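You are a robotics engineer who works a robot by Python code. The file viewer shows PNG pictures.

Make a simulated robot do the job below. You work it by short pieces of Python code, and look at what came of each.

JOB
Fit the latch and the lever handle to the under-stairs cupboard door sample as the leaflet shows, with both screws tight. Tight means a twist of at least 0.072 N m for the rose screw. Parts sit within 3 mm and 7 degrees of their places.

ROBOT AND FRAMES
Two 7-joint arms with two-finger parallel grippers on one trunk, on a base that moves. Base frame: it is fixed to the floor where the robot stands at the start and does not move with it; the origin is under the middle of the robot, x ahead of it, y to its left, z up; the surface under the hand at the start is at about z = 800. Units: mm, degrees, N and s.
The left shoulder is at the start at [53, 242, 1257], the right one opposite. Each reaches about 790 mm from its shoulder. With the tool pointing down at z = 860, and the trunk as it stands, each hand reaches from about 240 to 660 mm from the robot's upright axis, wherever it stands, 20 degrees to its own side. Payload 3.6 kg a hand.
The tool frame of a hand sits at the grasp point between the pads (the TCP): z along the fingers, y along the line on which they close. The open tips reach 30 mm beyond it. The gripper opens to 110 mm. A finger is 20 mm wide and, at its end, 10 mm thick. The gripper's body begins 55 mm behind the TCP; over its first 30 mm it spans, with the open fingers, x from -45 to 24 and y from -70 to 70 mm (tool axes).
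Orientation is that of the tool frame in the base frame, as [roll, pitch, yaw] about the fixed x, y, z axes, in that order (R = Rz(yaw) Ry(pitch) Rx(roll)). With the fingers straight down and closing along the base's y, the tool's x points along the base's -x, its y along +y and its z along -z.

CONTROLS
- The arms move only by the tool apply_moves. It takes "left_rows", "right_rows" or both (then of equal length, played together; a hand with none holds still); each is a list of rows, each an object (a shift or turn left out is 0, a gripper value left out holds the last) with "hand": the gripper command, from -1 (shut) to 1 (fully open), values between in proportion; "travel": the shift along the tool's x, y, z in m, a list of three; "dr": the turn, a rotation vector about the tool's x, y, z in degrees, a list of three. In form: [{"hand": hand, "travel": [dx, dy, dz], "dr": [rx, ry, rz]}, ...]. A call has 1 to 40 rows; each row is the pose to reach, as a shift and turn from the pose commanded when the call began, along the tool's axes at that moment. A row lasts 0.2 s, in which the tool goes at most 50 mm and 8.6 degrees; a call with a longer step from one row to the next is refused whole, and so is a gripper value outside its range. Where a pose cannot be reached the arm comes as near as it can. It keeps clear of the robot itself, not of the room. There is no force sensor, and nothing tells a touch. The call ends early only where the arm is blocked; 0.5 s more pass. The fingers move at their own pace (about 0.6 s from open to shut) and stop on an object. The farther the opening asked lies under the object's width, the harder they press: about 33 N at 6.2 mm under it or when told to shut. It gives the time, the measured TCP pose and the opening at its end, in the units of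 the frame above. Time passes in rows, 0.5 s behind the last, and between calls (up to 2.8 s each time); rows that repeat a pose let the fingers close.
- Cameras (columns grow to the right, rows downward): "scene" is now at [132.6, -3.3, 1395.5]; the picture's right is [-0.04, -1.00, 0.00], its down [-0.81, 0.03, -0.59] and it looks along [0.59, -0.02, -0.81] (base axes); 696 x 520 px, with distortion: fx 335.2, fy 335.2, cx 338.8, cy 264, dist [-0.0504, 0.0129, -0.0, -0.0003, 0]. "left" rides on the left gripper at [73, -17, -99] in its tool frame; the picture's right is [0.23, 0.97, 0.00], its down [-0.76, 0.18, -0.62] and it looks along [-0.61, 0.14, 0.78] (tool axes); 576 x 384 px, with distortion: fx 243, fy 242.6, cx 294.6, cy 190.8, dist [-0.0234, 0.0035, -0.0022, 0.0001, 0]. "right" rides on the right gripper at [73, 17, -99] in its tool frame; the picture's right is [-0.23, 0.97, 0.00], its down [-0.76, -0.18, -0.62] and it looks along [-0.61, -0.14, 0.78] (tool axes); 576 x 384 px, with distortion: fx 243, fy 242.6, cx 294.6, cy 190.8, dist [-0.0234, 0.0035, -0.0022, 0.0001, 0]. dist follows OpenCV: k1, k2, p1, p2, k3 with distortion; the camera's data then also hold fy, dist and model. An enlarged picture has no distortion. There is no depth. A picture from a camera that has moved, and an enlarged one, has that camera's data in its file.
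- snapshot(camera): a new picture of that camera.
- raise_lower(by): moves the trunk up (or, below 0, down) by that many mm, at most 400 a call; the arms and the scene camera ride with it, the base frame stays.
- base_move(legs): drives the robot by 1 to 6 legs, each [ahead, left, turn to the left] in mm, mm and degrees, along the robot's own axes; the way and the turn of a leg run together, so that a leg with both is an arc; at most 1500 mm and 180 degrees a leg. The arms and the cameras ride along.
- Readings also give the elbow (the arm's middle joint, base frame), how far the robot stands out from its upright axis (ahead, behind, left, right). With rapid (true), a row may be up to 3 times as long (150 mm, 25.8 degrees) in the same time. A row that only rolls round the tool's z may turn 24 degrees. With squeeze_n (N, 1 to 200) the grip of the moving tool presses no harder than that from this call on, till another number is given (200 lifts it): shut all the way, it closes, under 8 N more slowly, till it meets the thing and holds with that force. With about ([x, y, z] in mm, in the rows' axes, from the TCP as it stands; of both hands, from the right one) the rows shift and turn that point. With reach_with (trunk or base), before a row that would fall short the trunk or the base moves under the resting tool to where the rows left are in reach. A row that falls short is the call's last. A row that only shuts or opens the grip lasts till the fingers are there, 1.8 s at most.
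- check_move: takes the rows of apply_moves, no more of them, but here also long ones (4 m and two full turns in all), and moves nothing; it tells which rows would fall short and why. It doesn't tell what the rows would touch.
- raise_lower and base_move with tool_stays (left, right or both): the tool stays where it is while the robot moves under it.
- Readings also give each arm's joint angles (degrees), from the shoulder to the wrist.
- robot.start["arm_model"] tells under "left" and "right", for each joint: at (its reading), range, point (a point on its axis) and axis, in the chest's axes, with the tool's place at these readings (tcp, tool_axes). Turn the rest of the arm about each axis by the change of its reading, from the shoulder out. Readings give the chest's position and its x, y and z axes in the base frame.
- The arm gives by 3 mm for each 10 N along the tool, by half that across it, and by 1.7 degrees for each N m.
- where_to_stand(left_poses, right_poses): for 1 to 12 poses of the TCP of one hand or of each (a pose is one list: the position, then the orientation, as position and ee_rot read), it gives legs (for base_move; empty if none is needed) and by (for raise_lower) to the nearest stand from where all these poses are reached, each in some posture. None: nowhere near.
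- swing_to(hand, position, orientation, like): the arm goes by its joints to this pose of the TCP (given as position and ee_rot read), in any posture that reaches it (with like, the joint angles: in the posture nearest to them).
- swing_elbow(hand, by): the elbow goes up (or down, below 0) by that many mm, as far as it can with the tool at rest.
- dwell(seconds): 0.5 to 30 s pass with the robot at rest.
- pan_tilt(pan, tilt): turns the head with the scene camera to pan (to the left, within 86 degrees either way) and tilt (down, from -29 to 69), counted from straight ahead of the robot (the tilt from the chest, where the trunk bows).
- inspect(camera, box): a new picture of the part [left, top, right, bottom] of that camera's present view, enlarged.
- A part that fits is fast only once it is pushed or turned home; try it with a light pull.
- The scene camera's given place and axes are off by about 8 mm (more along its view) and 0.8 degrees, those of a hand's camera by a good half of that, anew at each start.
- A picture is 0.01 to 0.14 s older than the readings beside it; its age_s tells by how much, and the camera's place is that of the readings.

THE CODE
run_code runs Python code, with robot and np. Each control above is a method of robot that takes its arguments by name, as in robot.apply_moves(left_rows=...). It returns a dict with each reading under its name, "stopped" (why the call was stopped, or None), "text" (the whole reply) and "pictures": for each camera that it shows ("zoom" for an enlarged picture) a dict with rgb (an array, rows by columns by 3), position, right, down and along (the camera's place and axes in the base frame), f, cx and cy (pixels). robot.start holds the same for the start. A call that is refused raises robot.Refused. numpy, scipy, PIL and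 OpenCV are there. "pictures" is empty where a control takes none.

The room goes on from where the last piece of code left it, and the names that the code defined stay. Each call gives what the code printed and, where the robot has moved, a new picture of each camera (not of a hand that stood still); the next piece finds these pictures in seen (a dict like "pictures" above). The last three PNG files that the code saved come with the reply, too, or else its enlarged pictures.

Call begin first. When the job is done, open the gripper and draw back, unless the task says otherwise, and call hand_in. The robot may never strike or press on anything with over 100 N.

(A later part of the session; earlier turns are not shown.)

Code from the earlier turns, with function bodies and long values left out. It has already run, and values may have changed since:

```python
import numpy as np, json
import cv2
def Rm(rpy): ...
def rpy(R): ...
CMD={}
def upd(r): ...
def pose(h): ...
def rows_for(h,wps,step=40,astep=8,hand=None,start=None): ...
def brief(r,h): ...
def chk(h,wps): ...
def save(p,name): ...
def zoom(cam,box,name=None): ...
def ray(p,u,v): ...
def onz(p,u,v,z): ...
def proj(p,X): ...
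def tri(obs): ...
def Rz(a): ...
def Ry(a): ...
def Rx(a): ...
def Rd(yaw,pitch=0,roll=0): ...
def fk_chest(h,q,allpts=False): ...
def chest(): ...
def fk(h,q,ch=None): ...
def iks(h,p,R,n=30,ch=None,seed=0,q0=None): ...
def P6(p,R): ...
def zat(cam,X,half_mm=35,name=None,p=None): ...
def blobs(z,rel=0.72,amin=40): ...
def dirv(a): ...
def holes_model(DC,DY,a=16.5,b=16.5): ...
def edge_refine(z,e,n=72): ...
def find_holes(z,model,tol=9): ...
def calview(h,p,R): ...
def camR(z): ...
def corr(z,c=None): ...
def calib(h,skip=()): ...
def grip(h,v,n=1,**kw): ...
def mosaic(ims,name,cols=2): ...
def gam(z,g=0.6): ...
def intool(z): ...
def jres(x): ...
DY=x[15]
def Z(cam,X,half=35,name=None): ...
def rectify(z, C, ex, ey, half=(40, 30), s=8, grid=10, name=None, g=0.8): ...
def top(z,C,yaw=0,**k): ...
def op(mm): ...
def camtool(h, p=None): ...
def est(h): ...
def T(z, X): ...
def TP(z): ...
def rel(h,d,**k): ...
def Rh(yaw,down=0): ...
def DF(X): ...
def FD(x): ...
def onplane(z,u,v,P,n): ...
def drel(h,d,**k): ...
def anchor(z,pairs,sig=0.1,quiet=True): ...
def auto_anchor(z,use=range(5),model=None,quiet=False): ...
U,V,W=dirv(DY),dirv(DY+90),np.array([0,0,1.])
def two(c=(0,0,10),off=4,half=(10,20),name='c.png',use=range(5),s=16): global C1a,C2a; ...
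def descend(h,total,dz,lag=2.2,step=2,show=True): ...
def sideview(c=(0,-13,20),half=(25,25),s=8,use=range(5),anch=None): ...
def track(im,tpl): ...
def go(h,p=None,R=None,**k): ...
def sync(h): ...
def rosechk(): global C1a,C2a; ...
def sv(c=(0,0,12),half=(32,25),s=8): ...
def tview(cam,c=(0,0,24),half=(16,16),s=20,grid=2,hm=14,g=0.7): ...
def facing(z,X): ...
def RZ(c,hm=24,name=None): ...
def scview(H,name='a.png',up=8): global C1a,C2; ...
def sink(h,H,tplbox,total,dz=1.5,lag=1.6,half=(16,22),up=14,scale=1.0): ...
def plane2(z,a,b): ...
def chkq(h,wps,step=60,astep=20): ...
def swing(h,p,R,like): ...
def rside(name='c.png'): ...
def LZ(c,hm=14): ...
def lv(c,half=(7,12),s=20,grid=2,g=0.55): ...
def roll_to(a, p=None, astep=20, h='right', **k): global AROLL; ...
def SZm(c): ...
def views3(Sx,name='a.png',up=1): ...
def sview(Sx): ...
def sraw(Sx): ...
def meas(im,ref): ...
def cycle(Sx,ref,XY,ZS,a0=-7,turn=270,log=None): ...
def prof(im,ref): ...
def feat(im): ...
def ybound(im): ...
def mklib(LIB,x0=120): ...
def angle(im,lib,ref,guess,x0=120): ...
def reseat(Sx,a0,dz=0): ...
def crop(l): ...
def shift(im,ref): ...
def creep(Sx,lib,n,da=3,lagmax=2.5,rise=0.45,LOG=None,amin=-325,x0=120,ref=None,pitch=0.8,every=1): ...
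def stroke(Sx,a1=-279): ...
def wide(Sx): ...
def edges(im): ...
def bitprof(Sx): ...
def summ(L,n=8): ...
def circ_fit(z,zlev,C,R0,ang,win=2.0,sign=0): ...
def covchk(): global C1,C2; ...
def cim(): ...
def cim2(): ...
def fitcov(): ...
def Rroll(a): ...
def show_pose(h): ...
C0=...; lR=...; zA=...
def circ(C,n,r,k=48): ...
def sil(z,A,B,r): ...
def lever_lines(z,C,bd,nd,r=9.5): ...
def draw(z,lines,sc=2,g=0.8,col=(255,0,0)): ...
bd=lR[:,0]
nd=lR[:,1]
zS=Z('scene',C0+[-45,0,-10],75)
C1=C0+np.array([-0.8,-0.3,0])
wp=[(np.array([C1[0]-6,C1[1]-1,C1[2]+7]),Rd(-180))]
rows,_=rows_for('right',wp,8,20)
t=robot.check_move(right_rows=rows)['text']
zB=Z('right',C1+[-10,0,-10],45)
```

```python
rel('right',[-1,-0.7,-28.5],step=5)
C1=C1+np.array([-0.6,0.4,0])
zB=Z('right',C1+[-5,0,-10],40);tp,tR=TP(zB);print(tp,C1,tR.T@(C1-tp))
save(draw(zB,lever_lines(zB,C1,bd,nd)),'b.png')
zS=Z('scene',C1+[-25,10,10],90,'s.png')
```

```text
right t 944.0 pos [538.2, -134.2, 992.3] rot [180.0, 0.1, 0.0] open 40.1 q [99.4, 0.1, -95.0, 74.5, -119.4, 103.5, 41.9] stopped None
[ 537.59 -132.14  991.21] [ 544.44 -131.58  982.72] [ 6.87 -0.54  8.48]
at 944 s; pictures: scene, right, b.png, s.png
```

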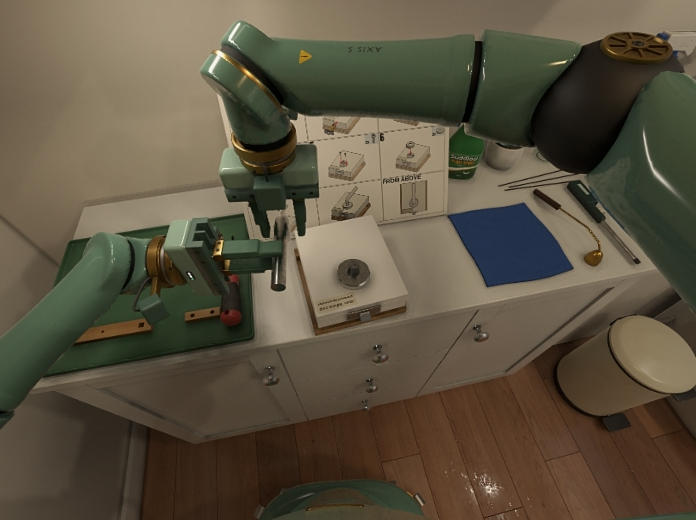

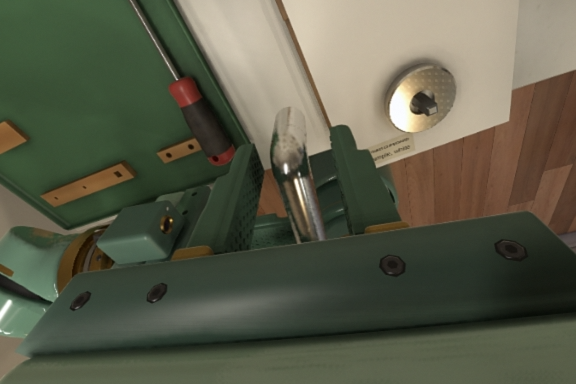

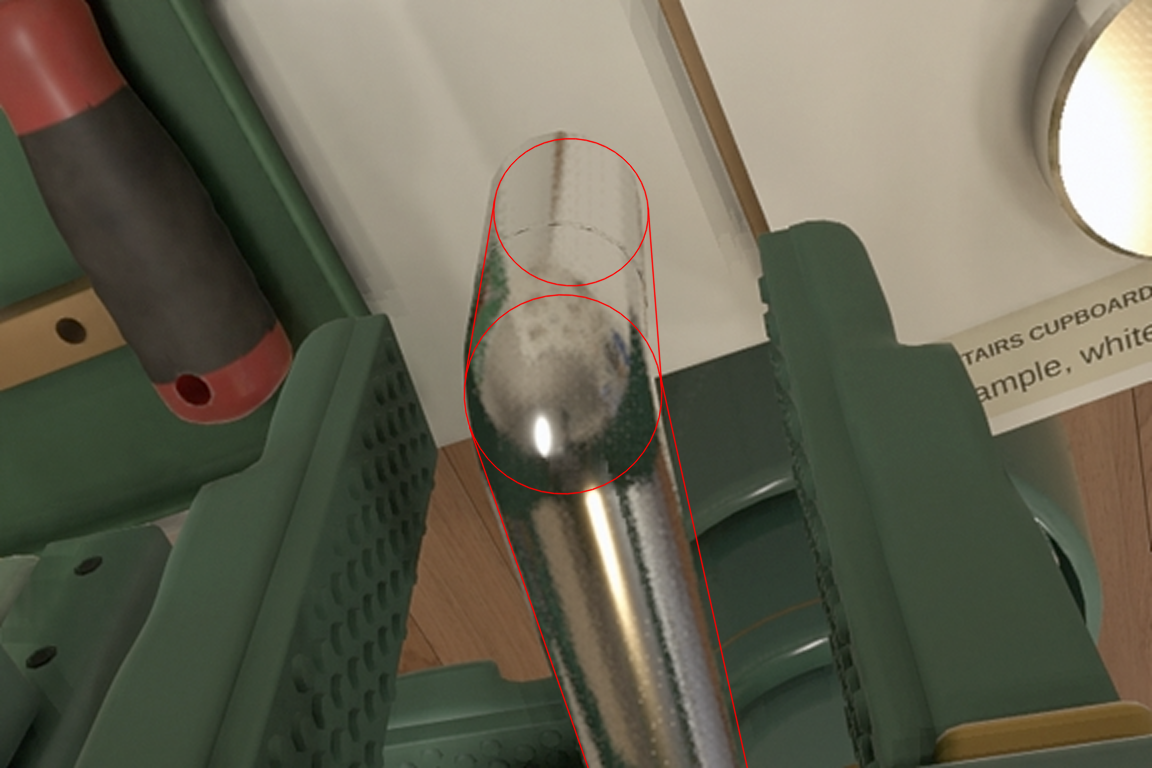

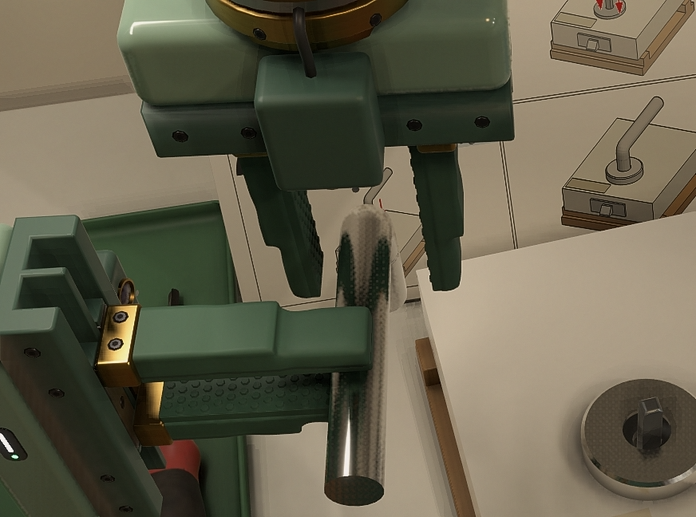

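```python
rel('right',[2.2,0.8,0],step=1.5)
zB=Z('right',C1+[-5,0,-10],40);tp,tR=TP(zB);print(tp,C1,tR.T@(C1-tp))
grip('right',op(25))
grip('right',-1,squeeze_n=10)
grip('right',-1,n=2,squeeze_n=200)
upd(robot.dwell(seconds=.5));print(pose('left')[0],pose('right')[0])
zB=Z('right',C1+[-5,0,-10],40);tp,tR=TP(zB);print(tp,C1,tR.T@(C1-tp))
save(draw(zB,lever_lines(zB,C1,bd,nd)),'b.png')
zS=Z('scene',C1+[-25,10,10],90,'s.png')
```

```text
right t 944.8 pos [539.3, -133.6, 990.7] rot [179.9, 0.3, 0.0] open 40.1 q [99.4, -0.1, -95.0, 73.8, -119.3, 103.4, 41.4] stopped None
[ 540.16 -132.98  990.95] [ 544.44 -131.58  982.72] [ 4.31 -1.39  8.22]
right opening 25.0 None
right opening 18.8 None
right opening 18.6 None
[ 480.2 -110.1  982. ] [ 538.1 -134.   990.9]
[ 539.29 -132.32  992.22] [ 544.44 -131.58  982.72] [ 5.15 -0.76  9.5 ]
at 948 s; pictures: scene, right, b.png, s.png
```

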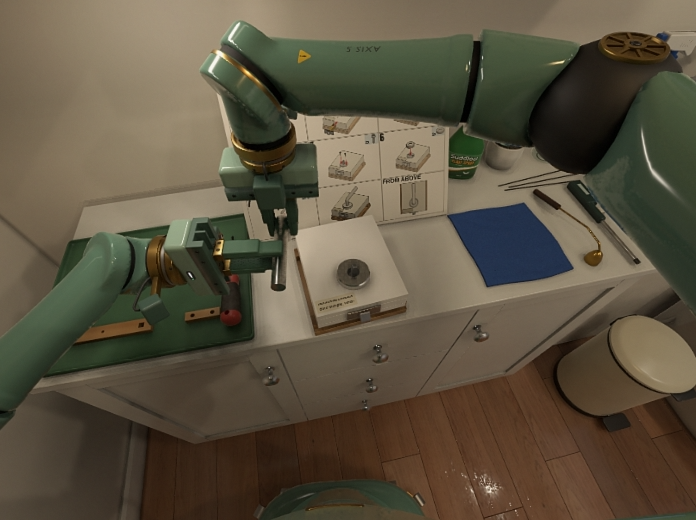

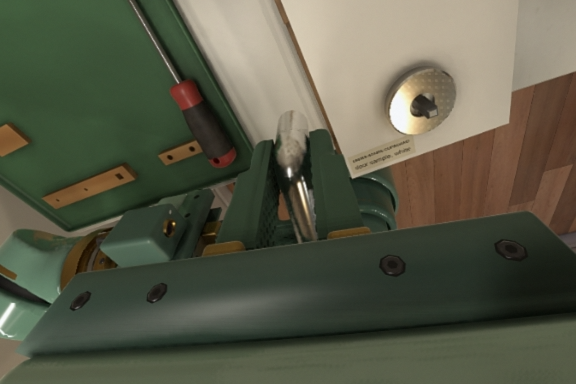

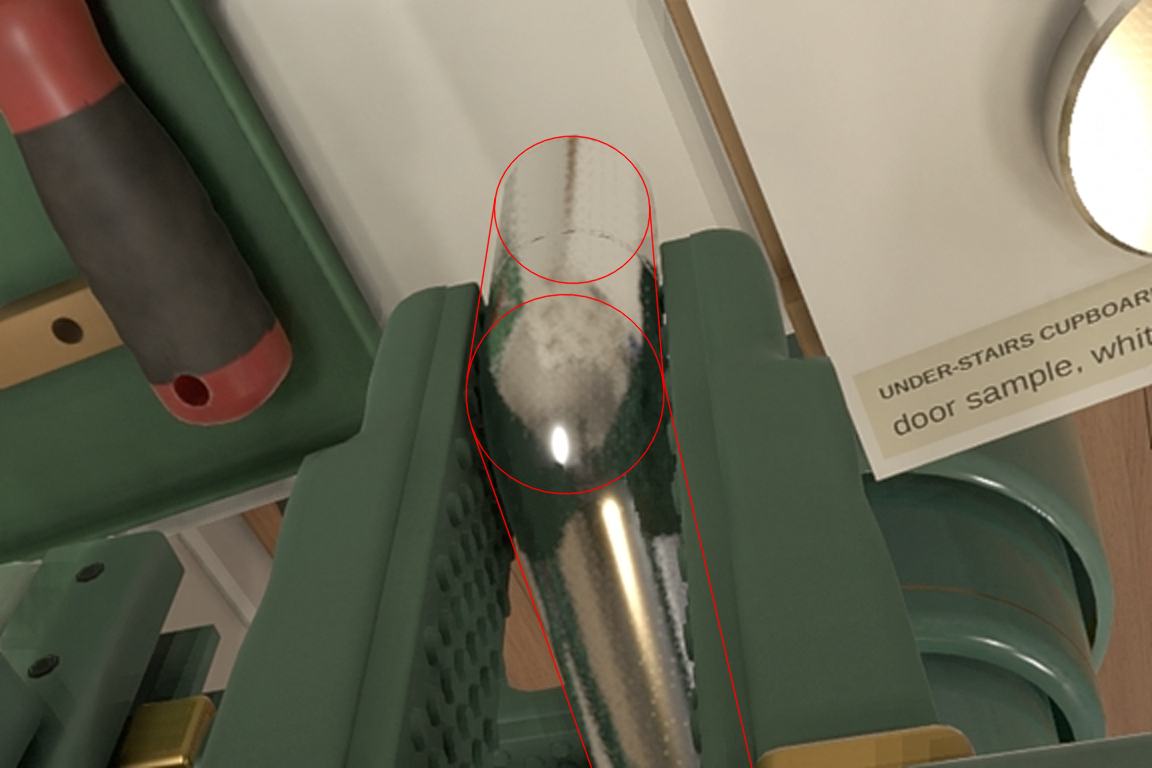

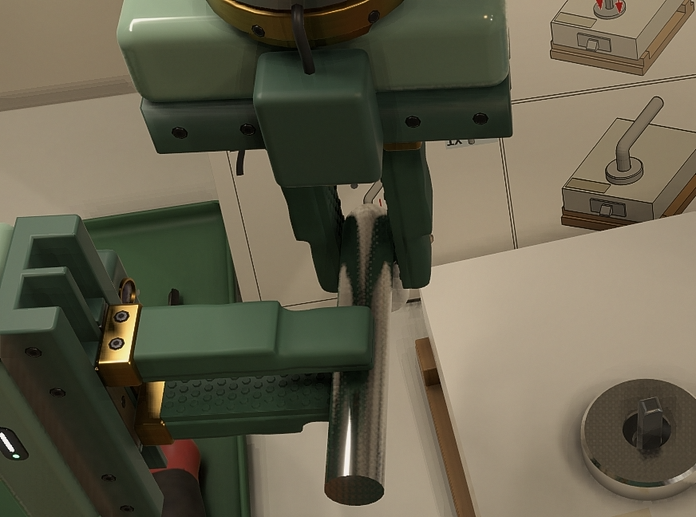

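```python
grip('left',op(26));upd(robot.dwell(seconds=1.0))
print(pose('left')[0],pose('right')[0])
lp,lR=pose('left')
zL=Z('left',lp+lR@np.array([0,0,23]),55,'l.png')
zB=Z('right',C1+[-5,0,-10],40);tp,tR=TP(zB);print(tp,C1,tR.T@(C1-tp))
save(draw(zB,lever_lines(zB,C1,bd,nd)),'b.png')
zS=Z('scene',C1+[-25,10,10],90,'s.png')
```

```text
left opening 26.0 None
[ 478.8 -109.   982.5] [ 538.2 -134.1  990.6]
[ 539.27 -132.42  991.94] [ 544.44 -131.58  982.72] [ 5.16 -0.86  9.22]
at 950 s; pictures: scene, left, l.png, b.png, s.png
```

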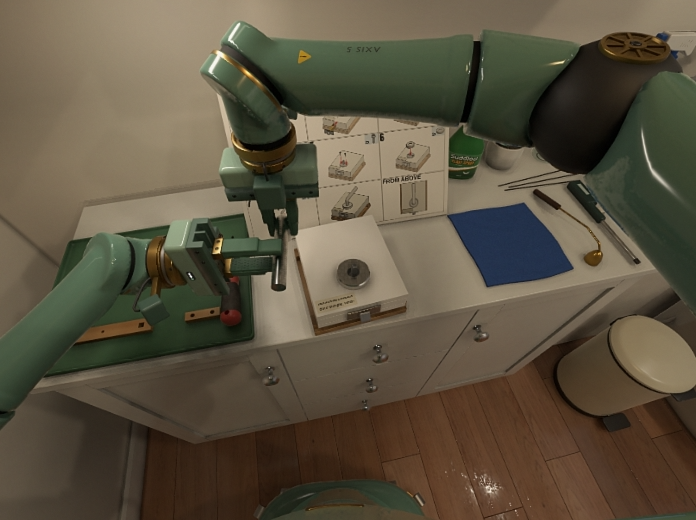

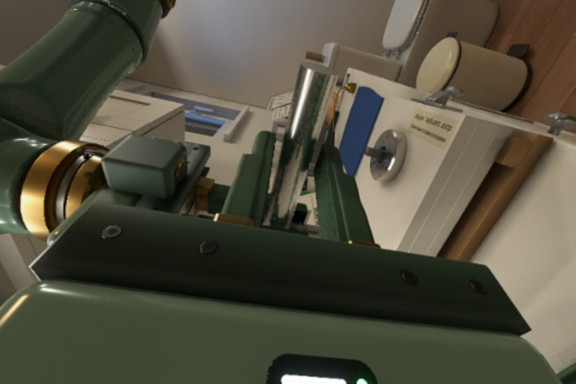

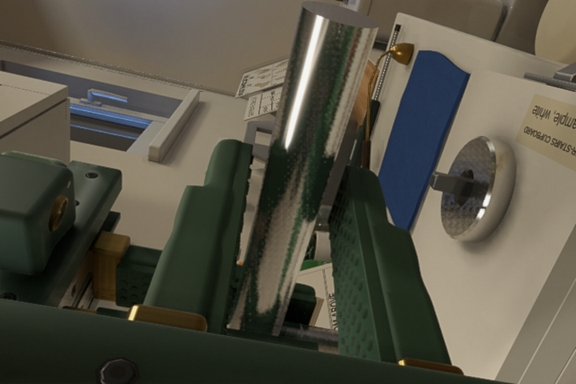

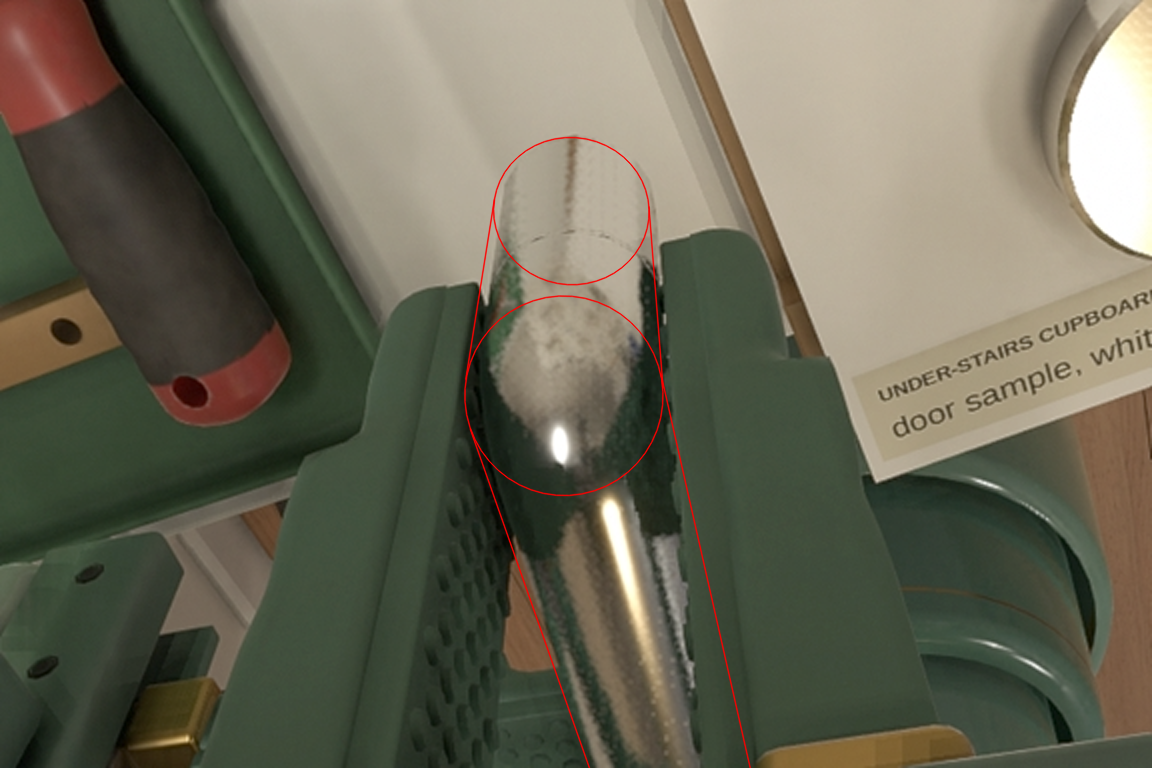

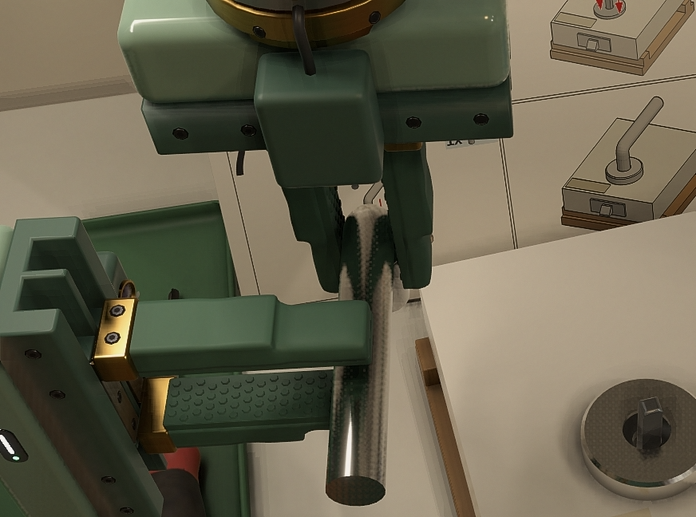

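```python
grip('left',op(70))
go('left',np.array([480,-70,980.]),Rroll(90),step=8)
go('left',np.array([470,-20,985.]),Rroll(90),step=12)
grip('left',1)
zL=Z('left',C1+[-45,0,-10],75)
save(draw(zL,lever_lines(zL,C1,bd,nd)),'l.png')
```

```text
left opening 70.1 None
left t 951.8 pos [478.1, -70.2, 983.5] rot [-89.8, 0.4, -179.9] open 70.1 q [27.5, 43.7, -33.0, 102.3, 153.0, -67.8, 23.1] stopped None
left t 953.2 pos [467.9, -19.9, 988.3] rot [-89.8, 0.3, -179.9] open 70.1 q [20.6, 46.2, -22.2, 102.1, 157.5, -77.7, 26.6] stopped None
left opening 109.8 None
at 954 s; pictures: scene, left, l.png
```

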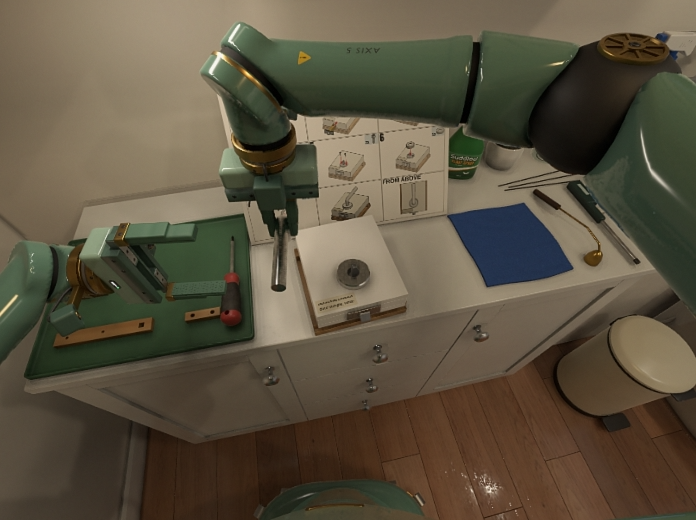

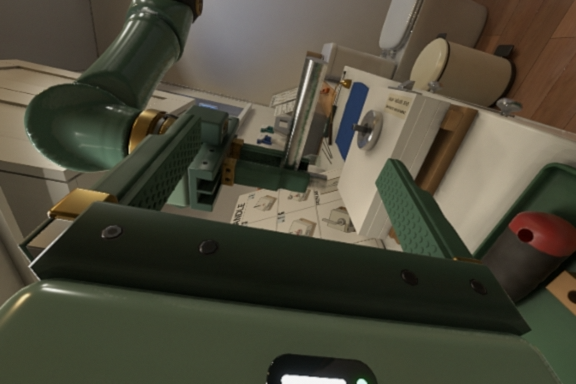

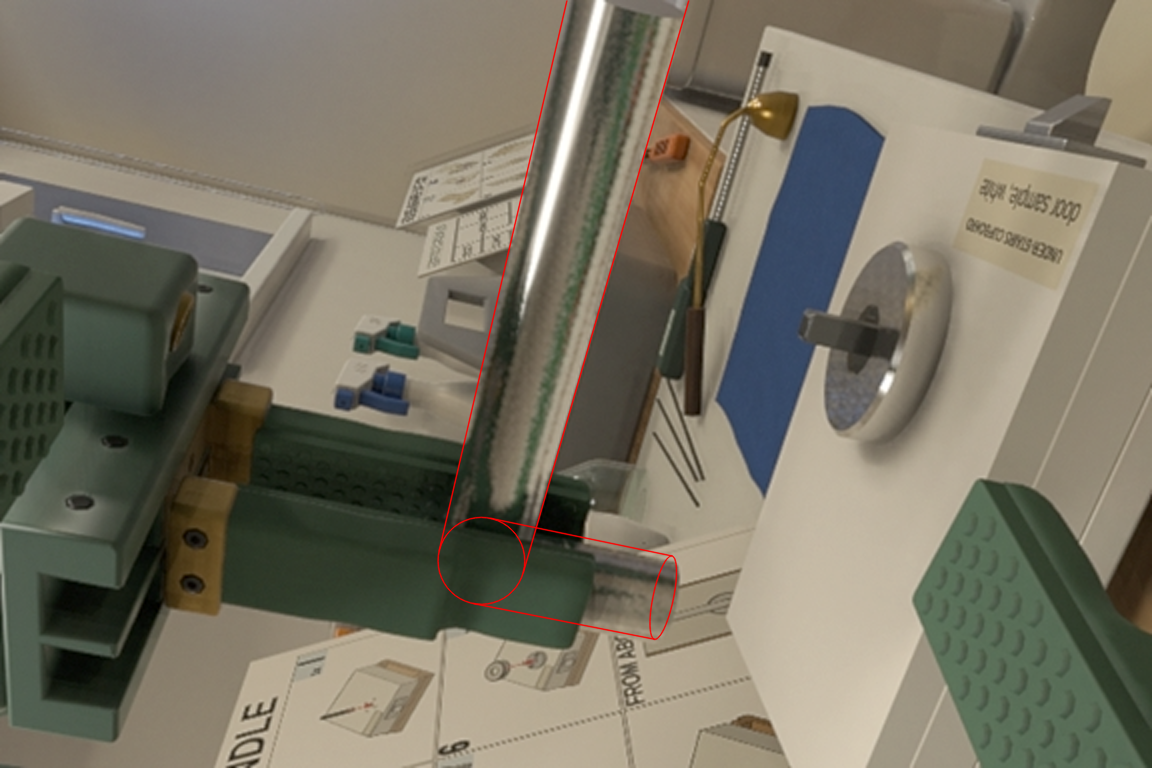

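```python
go('right',np.array([520,-220,1000.]),Rd(-170),step=12,astep=5)
go('right',np.array([505,-235,1000.]),Rd(-80),step=12,astep=5)
go('right',FD([5,0,125]),Rd(DY),step=12,astep=5)
print(est('right'),DF(pose('right')[0]))
```

```text
right t 955.8 pos [520.8, -219.1, 1000.4] rot [180.0, -0.1, 9.8] open 18.6 q [101.1, 16.6, -94.9, 93.8, -119.6, 103.6, 34.7] stopped None
right t 959.8 pos [505.1, -235.8, 1002.5] rot [-179.9, 0.0, 99.8] open 18.6 q [108.4, 19.0, -103.5, 99.4, -109.9, 94.1, -49.7] stopped None
right t 964.0 pos [520.0, -234.5, 997.4] rot [179.8, -0.2, -167.7] open 18.6 q [112.5, 16.7, -110.1, 95.5, -102.2, 87.1, -143.4] stopped None
(array([ 520.  , -234.09,  997.54]), array([[-0.98, -0.21, -0.  ],
       [-0.21,  0.98,  0.  ],
       [ 0.  ,  0.  , -1.  ]])) [  5.28  -0.11 127.37]
at 964 s; pictures: scene, right
```

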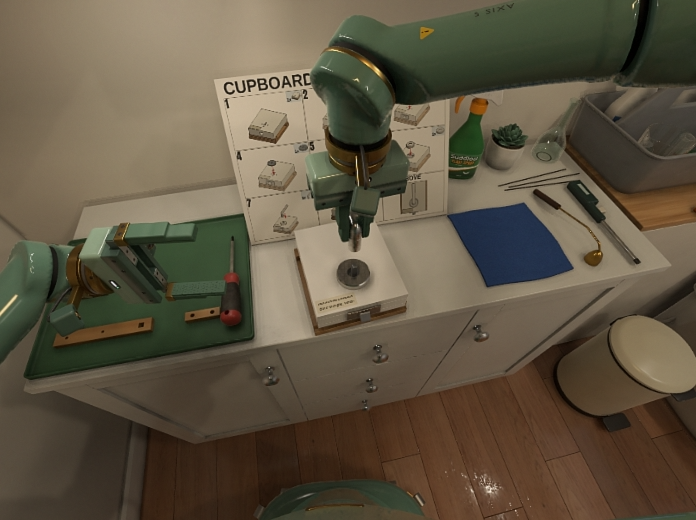

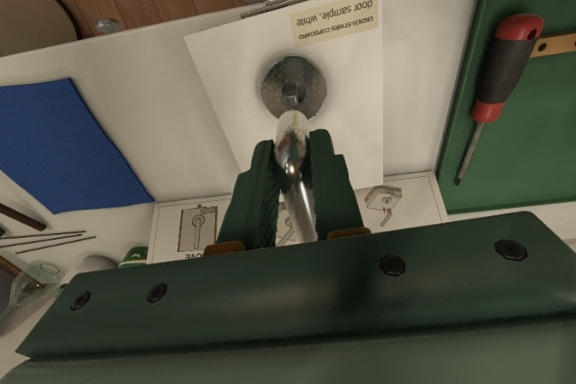

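```python
grip('left',op(10))
wp=[(np.array([500,-80,960.]),Rroll(90)),(np.array([520,-120,930.]),Rroll(90))]
rows,_=rows_for('left',wp,20,20)
t=robot.check_move(left_rows=rows)['text'];print(t)
if 'every row is in reach' in t:
    for p,R in wp:
        r=go('left',p,R,step=10);print(r['left_elbow'])
    zL=Z('left',FD([0,0,40]),70,'l.png')
    print(DF(zL['position']))
```

```text
left opening 10.1 None
every row is in reach
left t 966.9 pos [498.8, -80.0, 962.6] rot [-89.7, 0.2, -179.9] open 10.1 q [27.8, 35.6, -29.4, 94.6, 149.0, -74.9, 26.3] stopped None
[231.6, 221.4, 959.4]
left t 968.5 pos [519.9, -119.7, 930.8] rot [-89.7, 0.2, -179.9] open 10.1 q [31.0, 27.7, -32.7, 85.6, 145.2, -75.1, 22.9] stopped None
[250.4, 183.0, 945.3]
[-18.01 225.33  76.39]
at 969 s; pictures: scene, left, l.png
```

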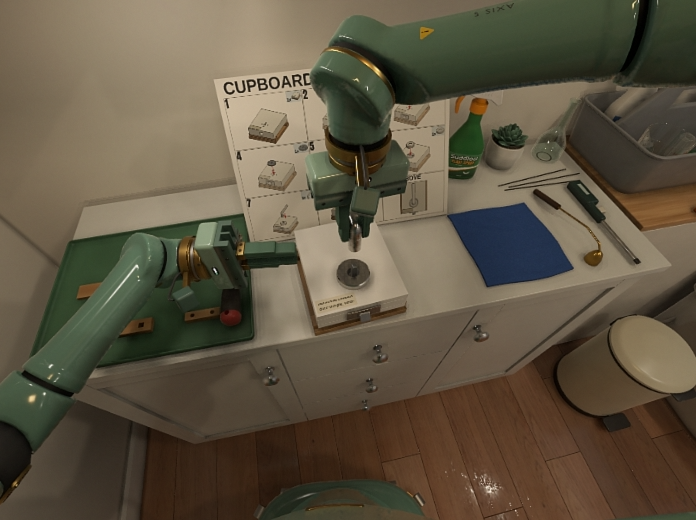

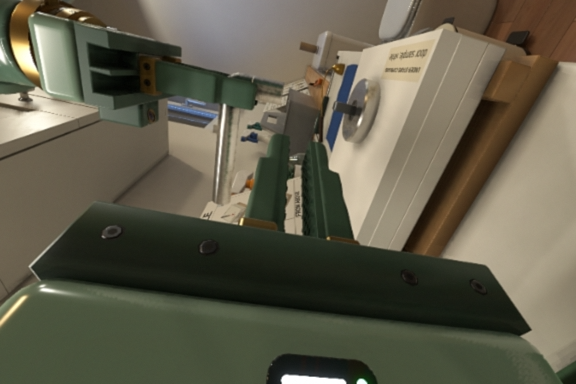

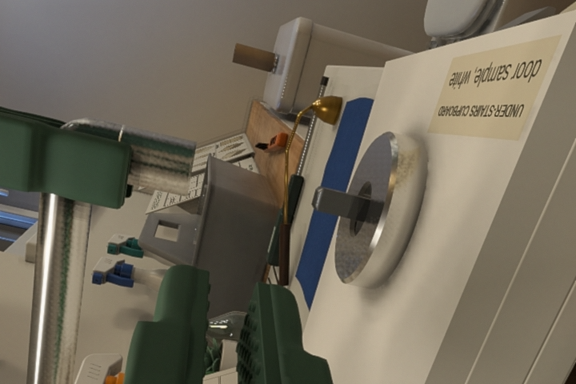

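```python
zL=Z('left',FD([50,0,115]),75)
im0=rectify(zL,FD([50,0,110]),U,W,half=(80,40),s=7,grid=10,name='l0.png')
drel('right',[0,0,-38],step=6)
def side(zc=30,name='l.png',half=(22,26),s=16,grid=2,hm=30):
    z=Z('left',FD([0,0,zc]),hm);return z,rectify(z,FD([0,0,zc]),U,W,half=half,s=s,grid=grid,name=name)
def front(zc=30,name='r.png',half=(22,26),s=16,grid=2,hm=26):
    z=Z('right',FD([0,0,zc]),hm);X=FD([0,0,zc]);return z,rectify(z,X,facing(z,X),W,half=half,s=s,grid=grid,name=name)
zL,_=side();zR,_=front()
print(DF(TP(zR)[0]),DF(zR['position']))
```

```text
right t 970.2 pos [520.2, -235.9, 959.6] rot [179.8, -0.2, -167.8] open 18.6 q [108.5, 16.2, -111.9, 94.9, -104.7, 83.6, -141.2] stopped None
[ 5.69 -0.46 91.39] [-59.33  15.47 182.73]
at 970 s; pictures: scene, right, l0.png, l.png, r.png
```

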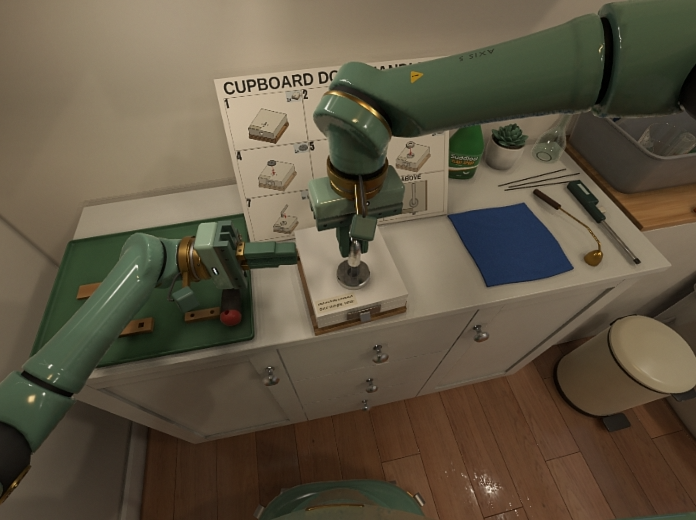

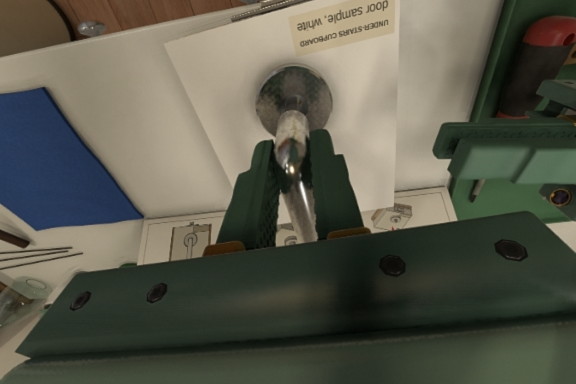

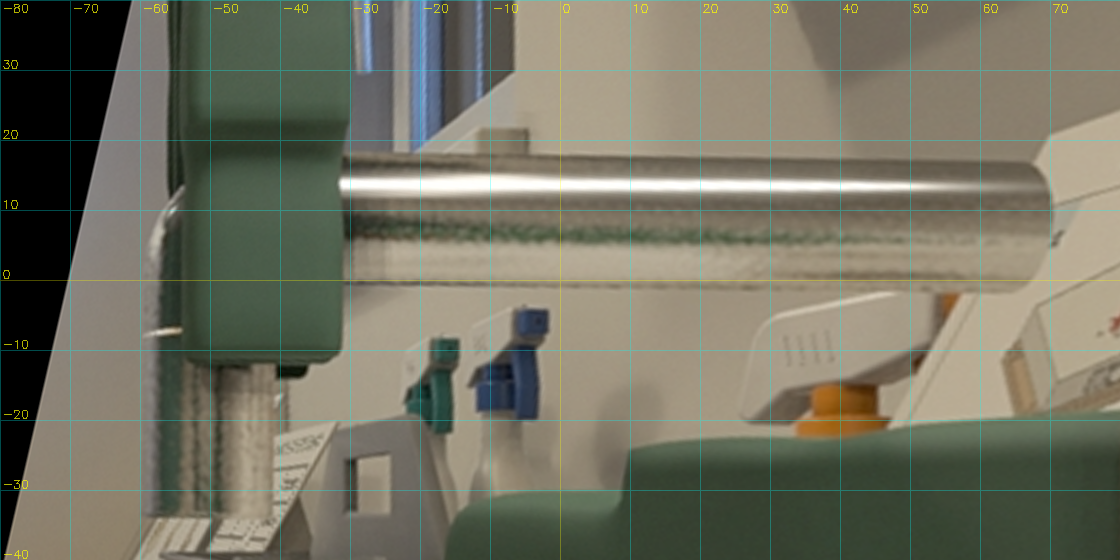

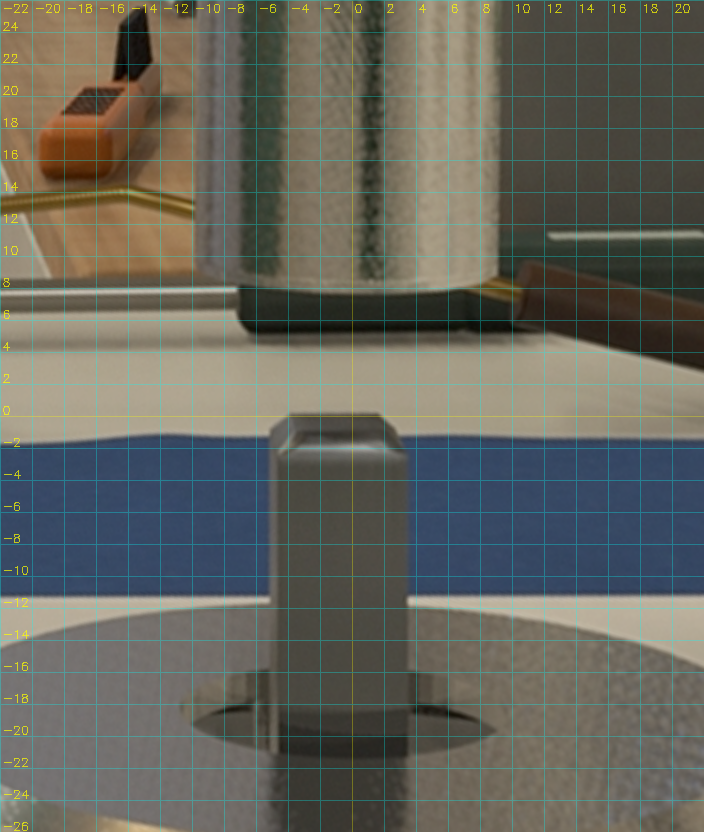

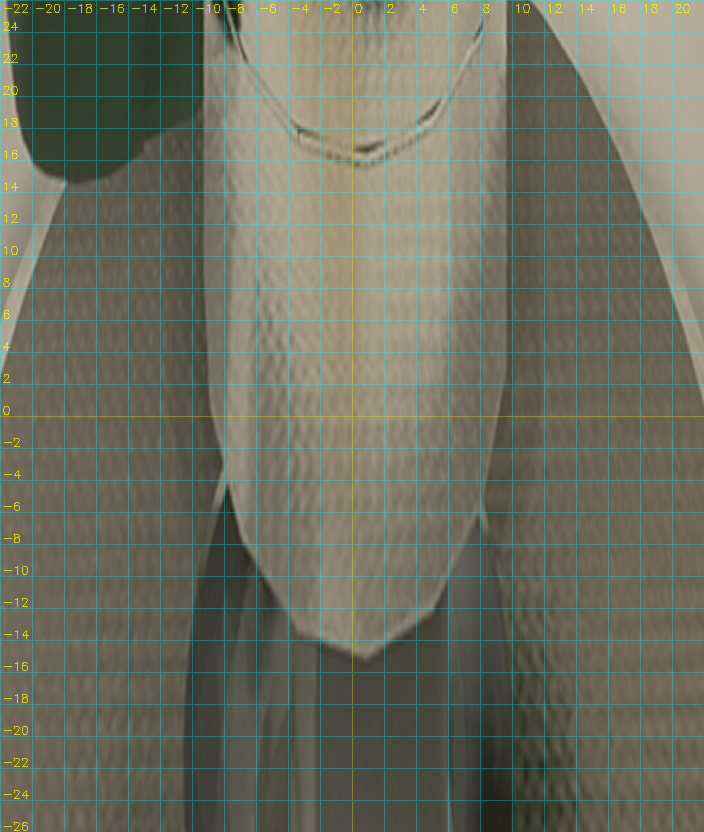

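```python
RL=Rd(DY,0.6)
go('right',CMD['right'][0]+U*(-0.95)+V*(-0.97)+W*(-4.5),RL,step=2)
zL,_=side()
zR=Z('right',FD([0,0,25]),20);X=FD([0,0,28])
rectify(zR,X,facing(zR,X),W,half=(16,36),s=14,grid=2,name='r.png',g=0.6)
save(gam(zR,0.6),'r0.png')
```

```text
right t 971.3 pos [518.3, -235.6, 956.1] rot [-180.0, 0.5, -167.7] open 18.6 q [108.2, 16.3, -112.2, 95.8, -105.8, 82.8, -139.7] stopped None
at 971 s; pictures: scene, right, l.png, r.png, r0.png
```

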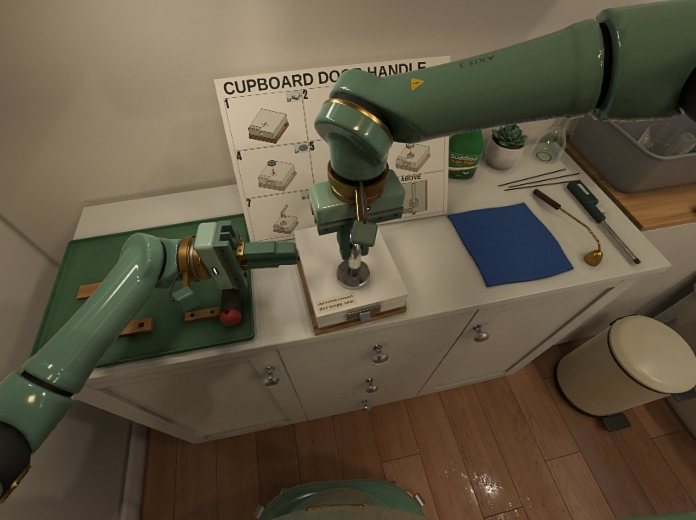

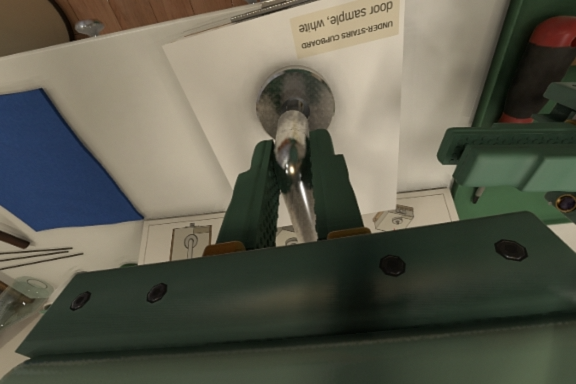

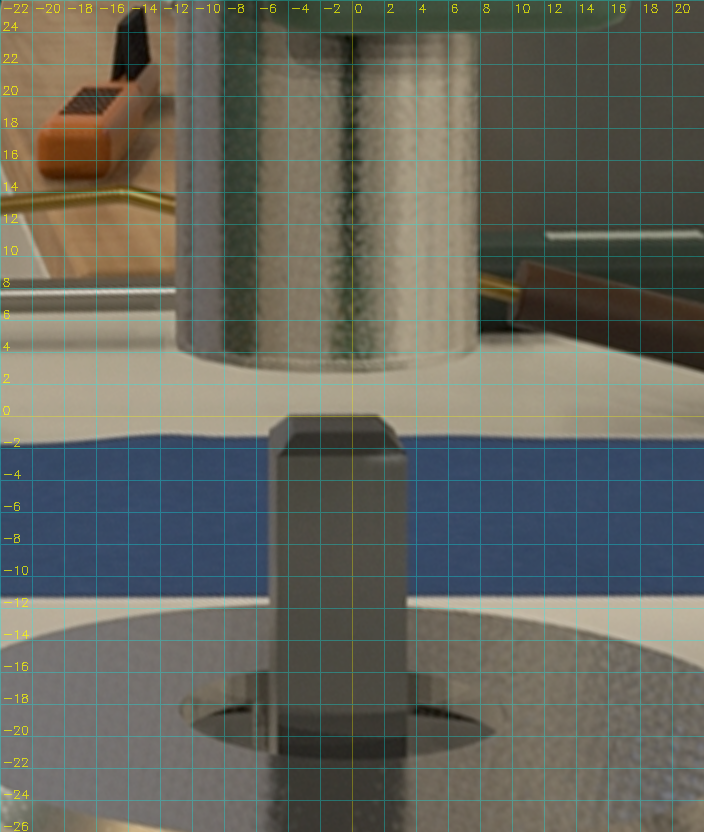

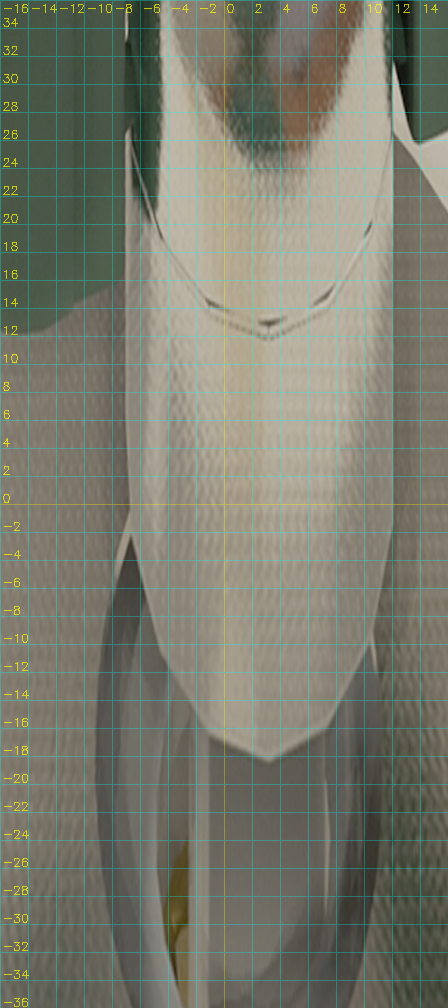

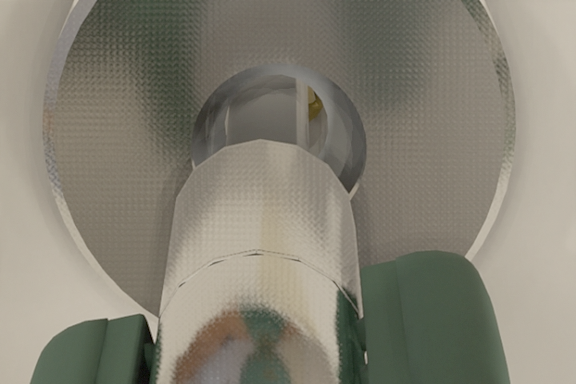

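```python
drel('right',[0.7,-0.1,-3.5],step=1.5)
def both():
    global zL,zR
    zL=Z('left',FD([0,0,28]),26);a=rectify(zL,FD([0,0,28]),U,W,half=(16,22),s=16,grid=2)
    zR=Z('right',FD([0,0,22]),20);X=FD([0,0,10])
    b=rectify(zR,X,facing(zR,X),W,half=(16,22),s=16,grid=2,g=0.6)
    save(np.hstack([a,b]),'lr.png')
both()
```

```text
right t 972.3 pos [518.7, -234.2, 952.6] rot [-180.0, 0.5, -167.7] open 18.6 q [107.8, 16.1, -112.4, 95.6, -106.1, 82.4, -139.6] stopped None
at 972 s; pictures: scene, right, lr.png
```

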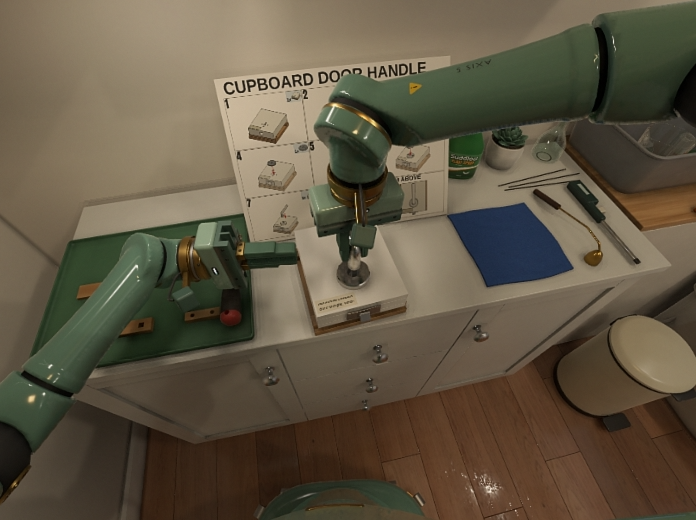

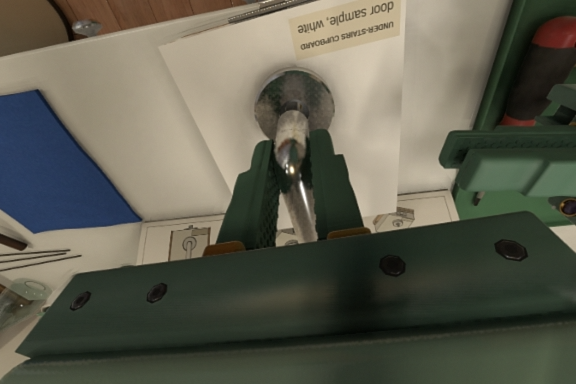

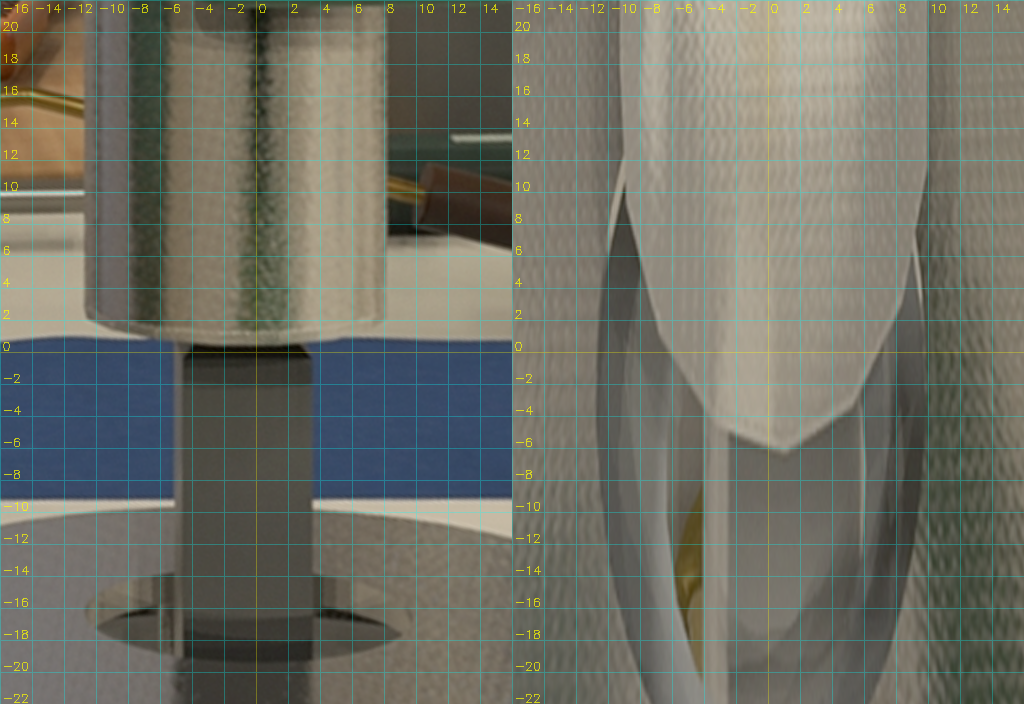

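```python
def sideim(zc=24,half=(16,24),s=8):
    z=Z('left',FD([0,0,zc]),30);return rectify(z,FD([0,0,zc]),U,W,half=half,s=s,grid=4)
ims=[]
drel('right',[0.45,-0.4,-0.5],step=1);ims.append(sideim())
e0=pose('right')[0][2]-CMD['right'][0][2]
for k in range(3):
    r=drel('right',[0,0,-2],step=1,quiet=True);e=pose('right')[0][2]-CMD['right'][0][2]-e0
    print(DF(CMD['right'][0]),DF(pose('right')[0]),round(e,1),r['right_opening']);ims.append(sideim())
    if e>2.5: break
save(np.hstack(ims),'seq.png')
```

```text
right t 972.8 pos [520.6, -234.1, 951.1] rot [-180.0, 0.5, -167.7] open 18.6 q [107.7, 16.0, -112.4, 95.3, -106.0, 82.4, -139.7] stopped None
[ 5.2  -1.47 76.5 ] [ 4.45 -1.56 78.97] -0.1 18.6
[ 5.2  -1.47 74.5 ] [ 5.26 -1.13 76.67] -0.4 18.6
[ 5.2  -1.47 72.5 ] [ 6.11 -1.93 75.57] 0.5 18.6
at 975 s; pictures: scene, right, seq.png
```

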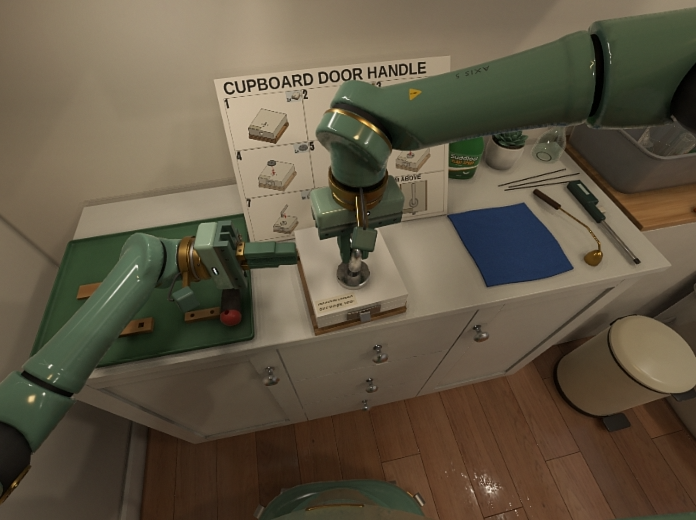

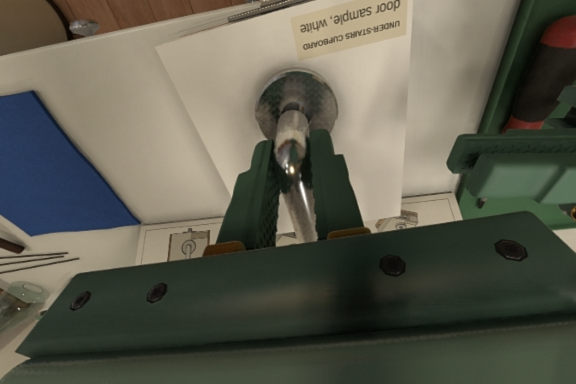

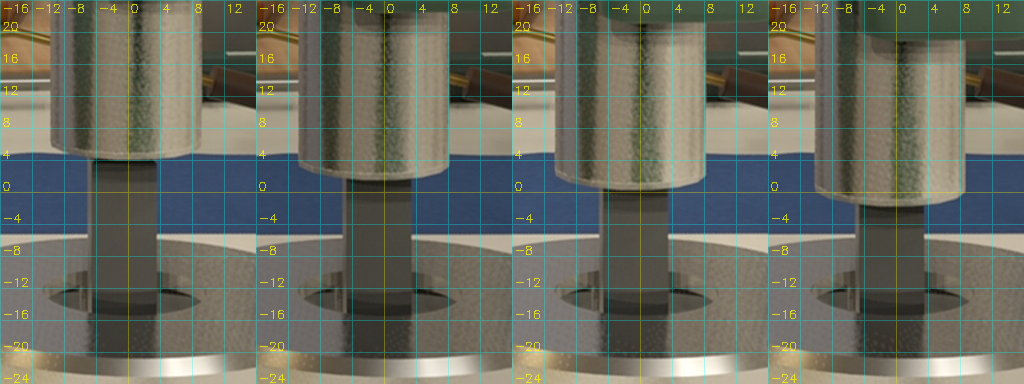

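```python
ims=[]
for k in range(3):
    r=drel('right',[0,0,-3],step=1,quiet=True);e=pose('right')[0][2]-CMD['right'][0][2]-e0
    print(DF(CMD['right'][0]),DF(pose('right')[0]),round(e,1),r['right_opening']);ims.append(sideim())
    if e>2.5: break
save(np.hstack(ims),'seq.png')
def both2():
    global zL,zR
    zL=Z('left',FD([0,0,18]),26);a=rectify(zL,FD([0,0,18]),U,W,half=(16,22),s=16,grid=2)
    zR=Z('right',FD([0,0,14]),20);X=FD([0,0,12.4]);ex=facing(zR,X)
    b=rectify(zR,X,ex,np.cross(W,ex),half=(16,22),s=16,grid=2,g=0.6)
    save(np.hstack([a,b]),'lr.png')
both2()
```

```text
[ 5.2  -1.47 69.5 ] [ 4.51 -2.7  72.27] 0.2 18.6
[ 5.2  -1.47 66.5 ] [ 4.82 -1.75 69.57] 0.5 18.6
[ 5.2  -1.47 63.5 ] [ 6.17 -1.64 67.17] 1.1 18.6
at 978 s; pictures: scene, right, seq.png, lr.png
```

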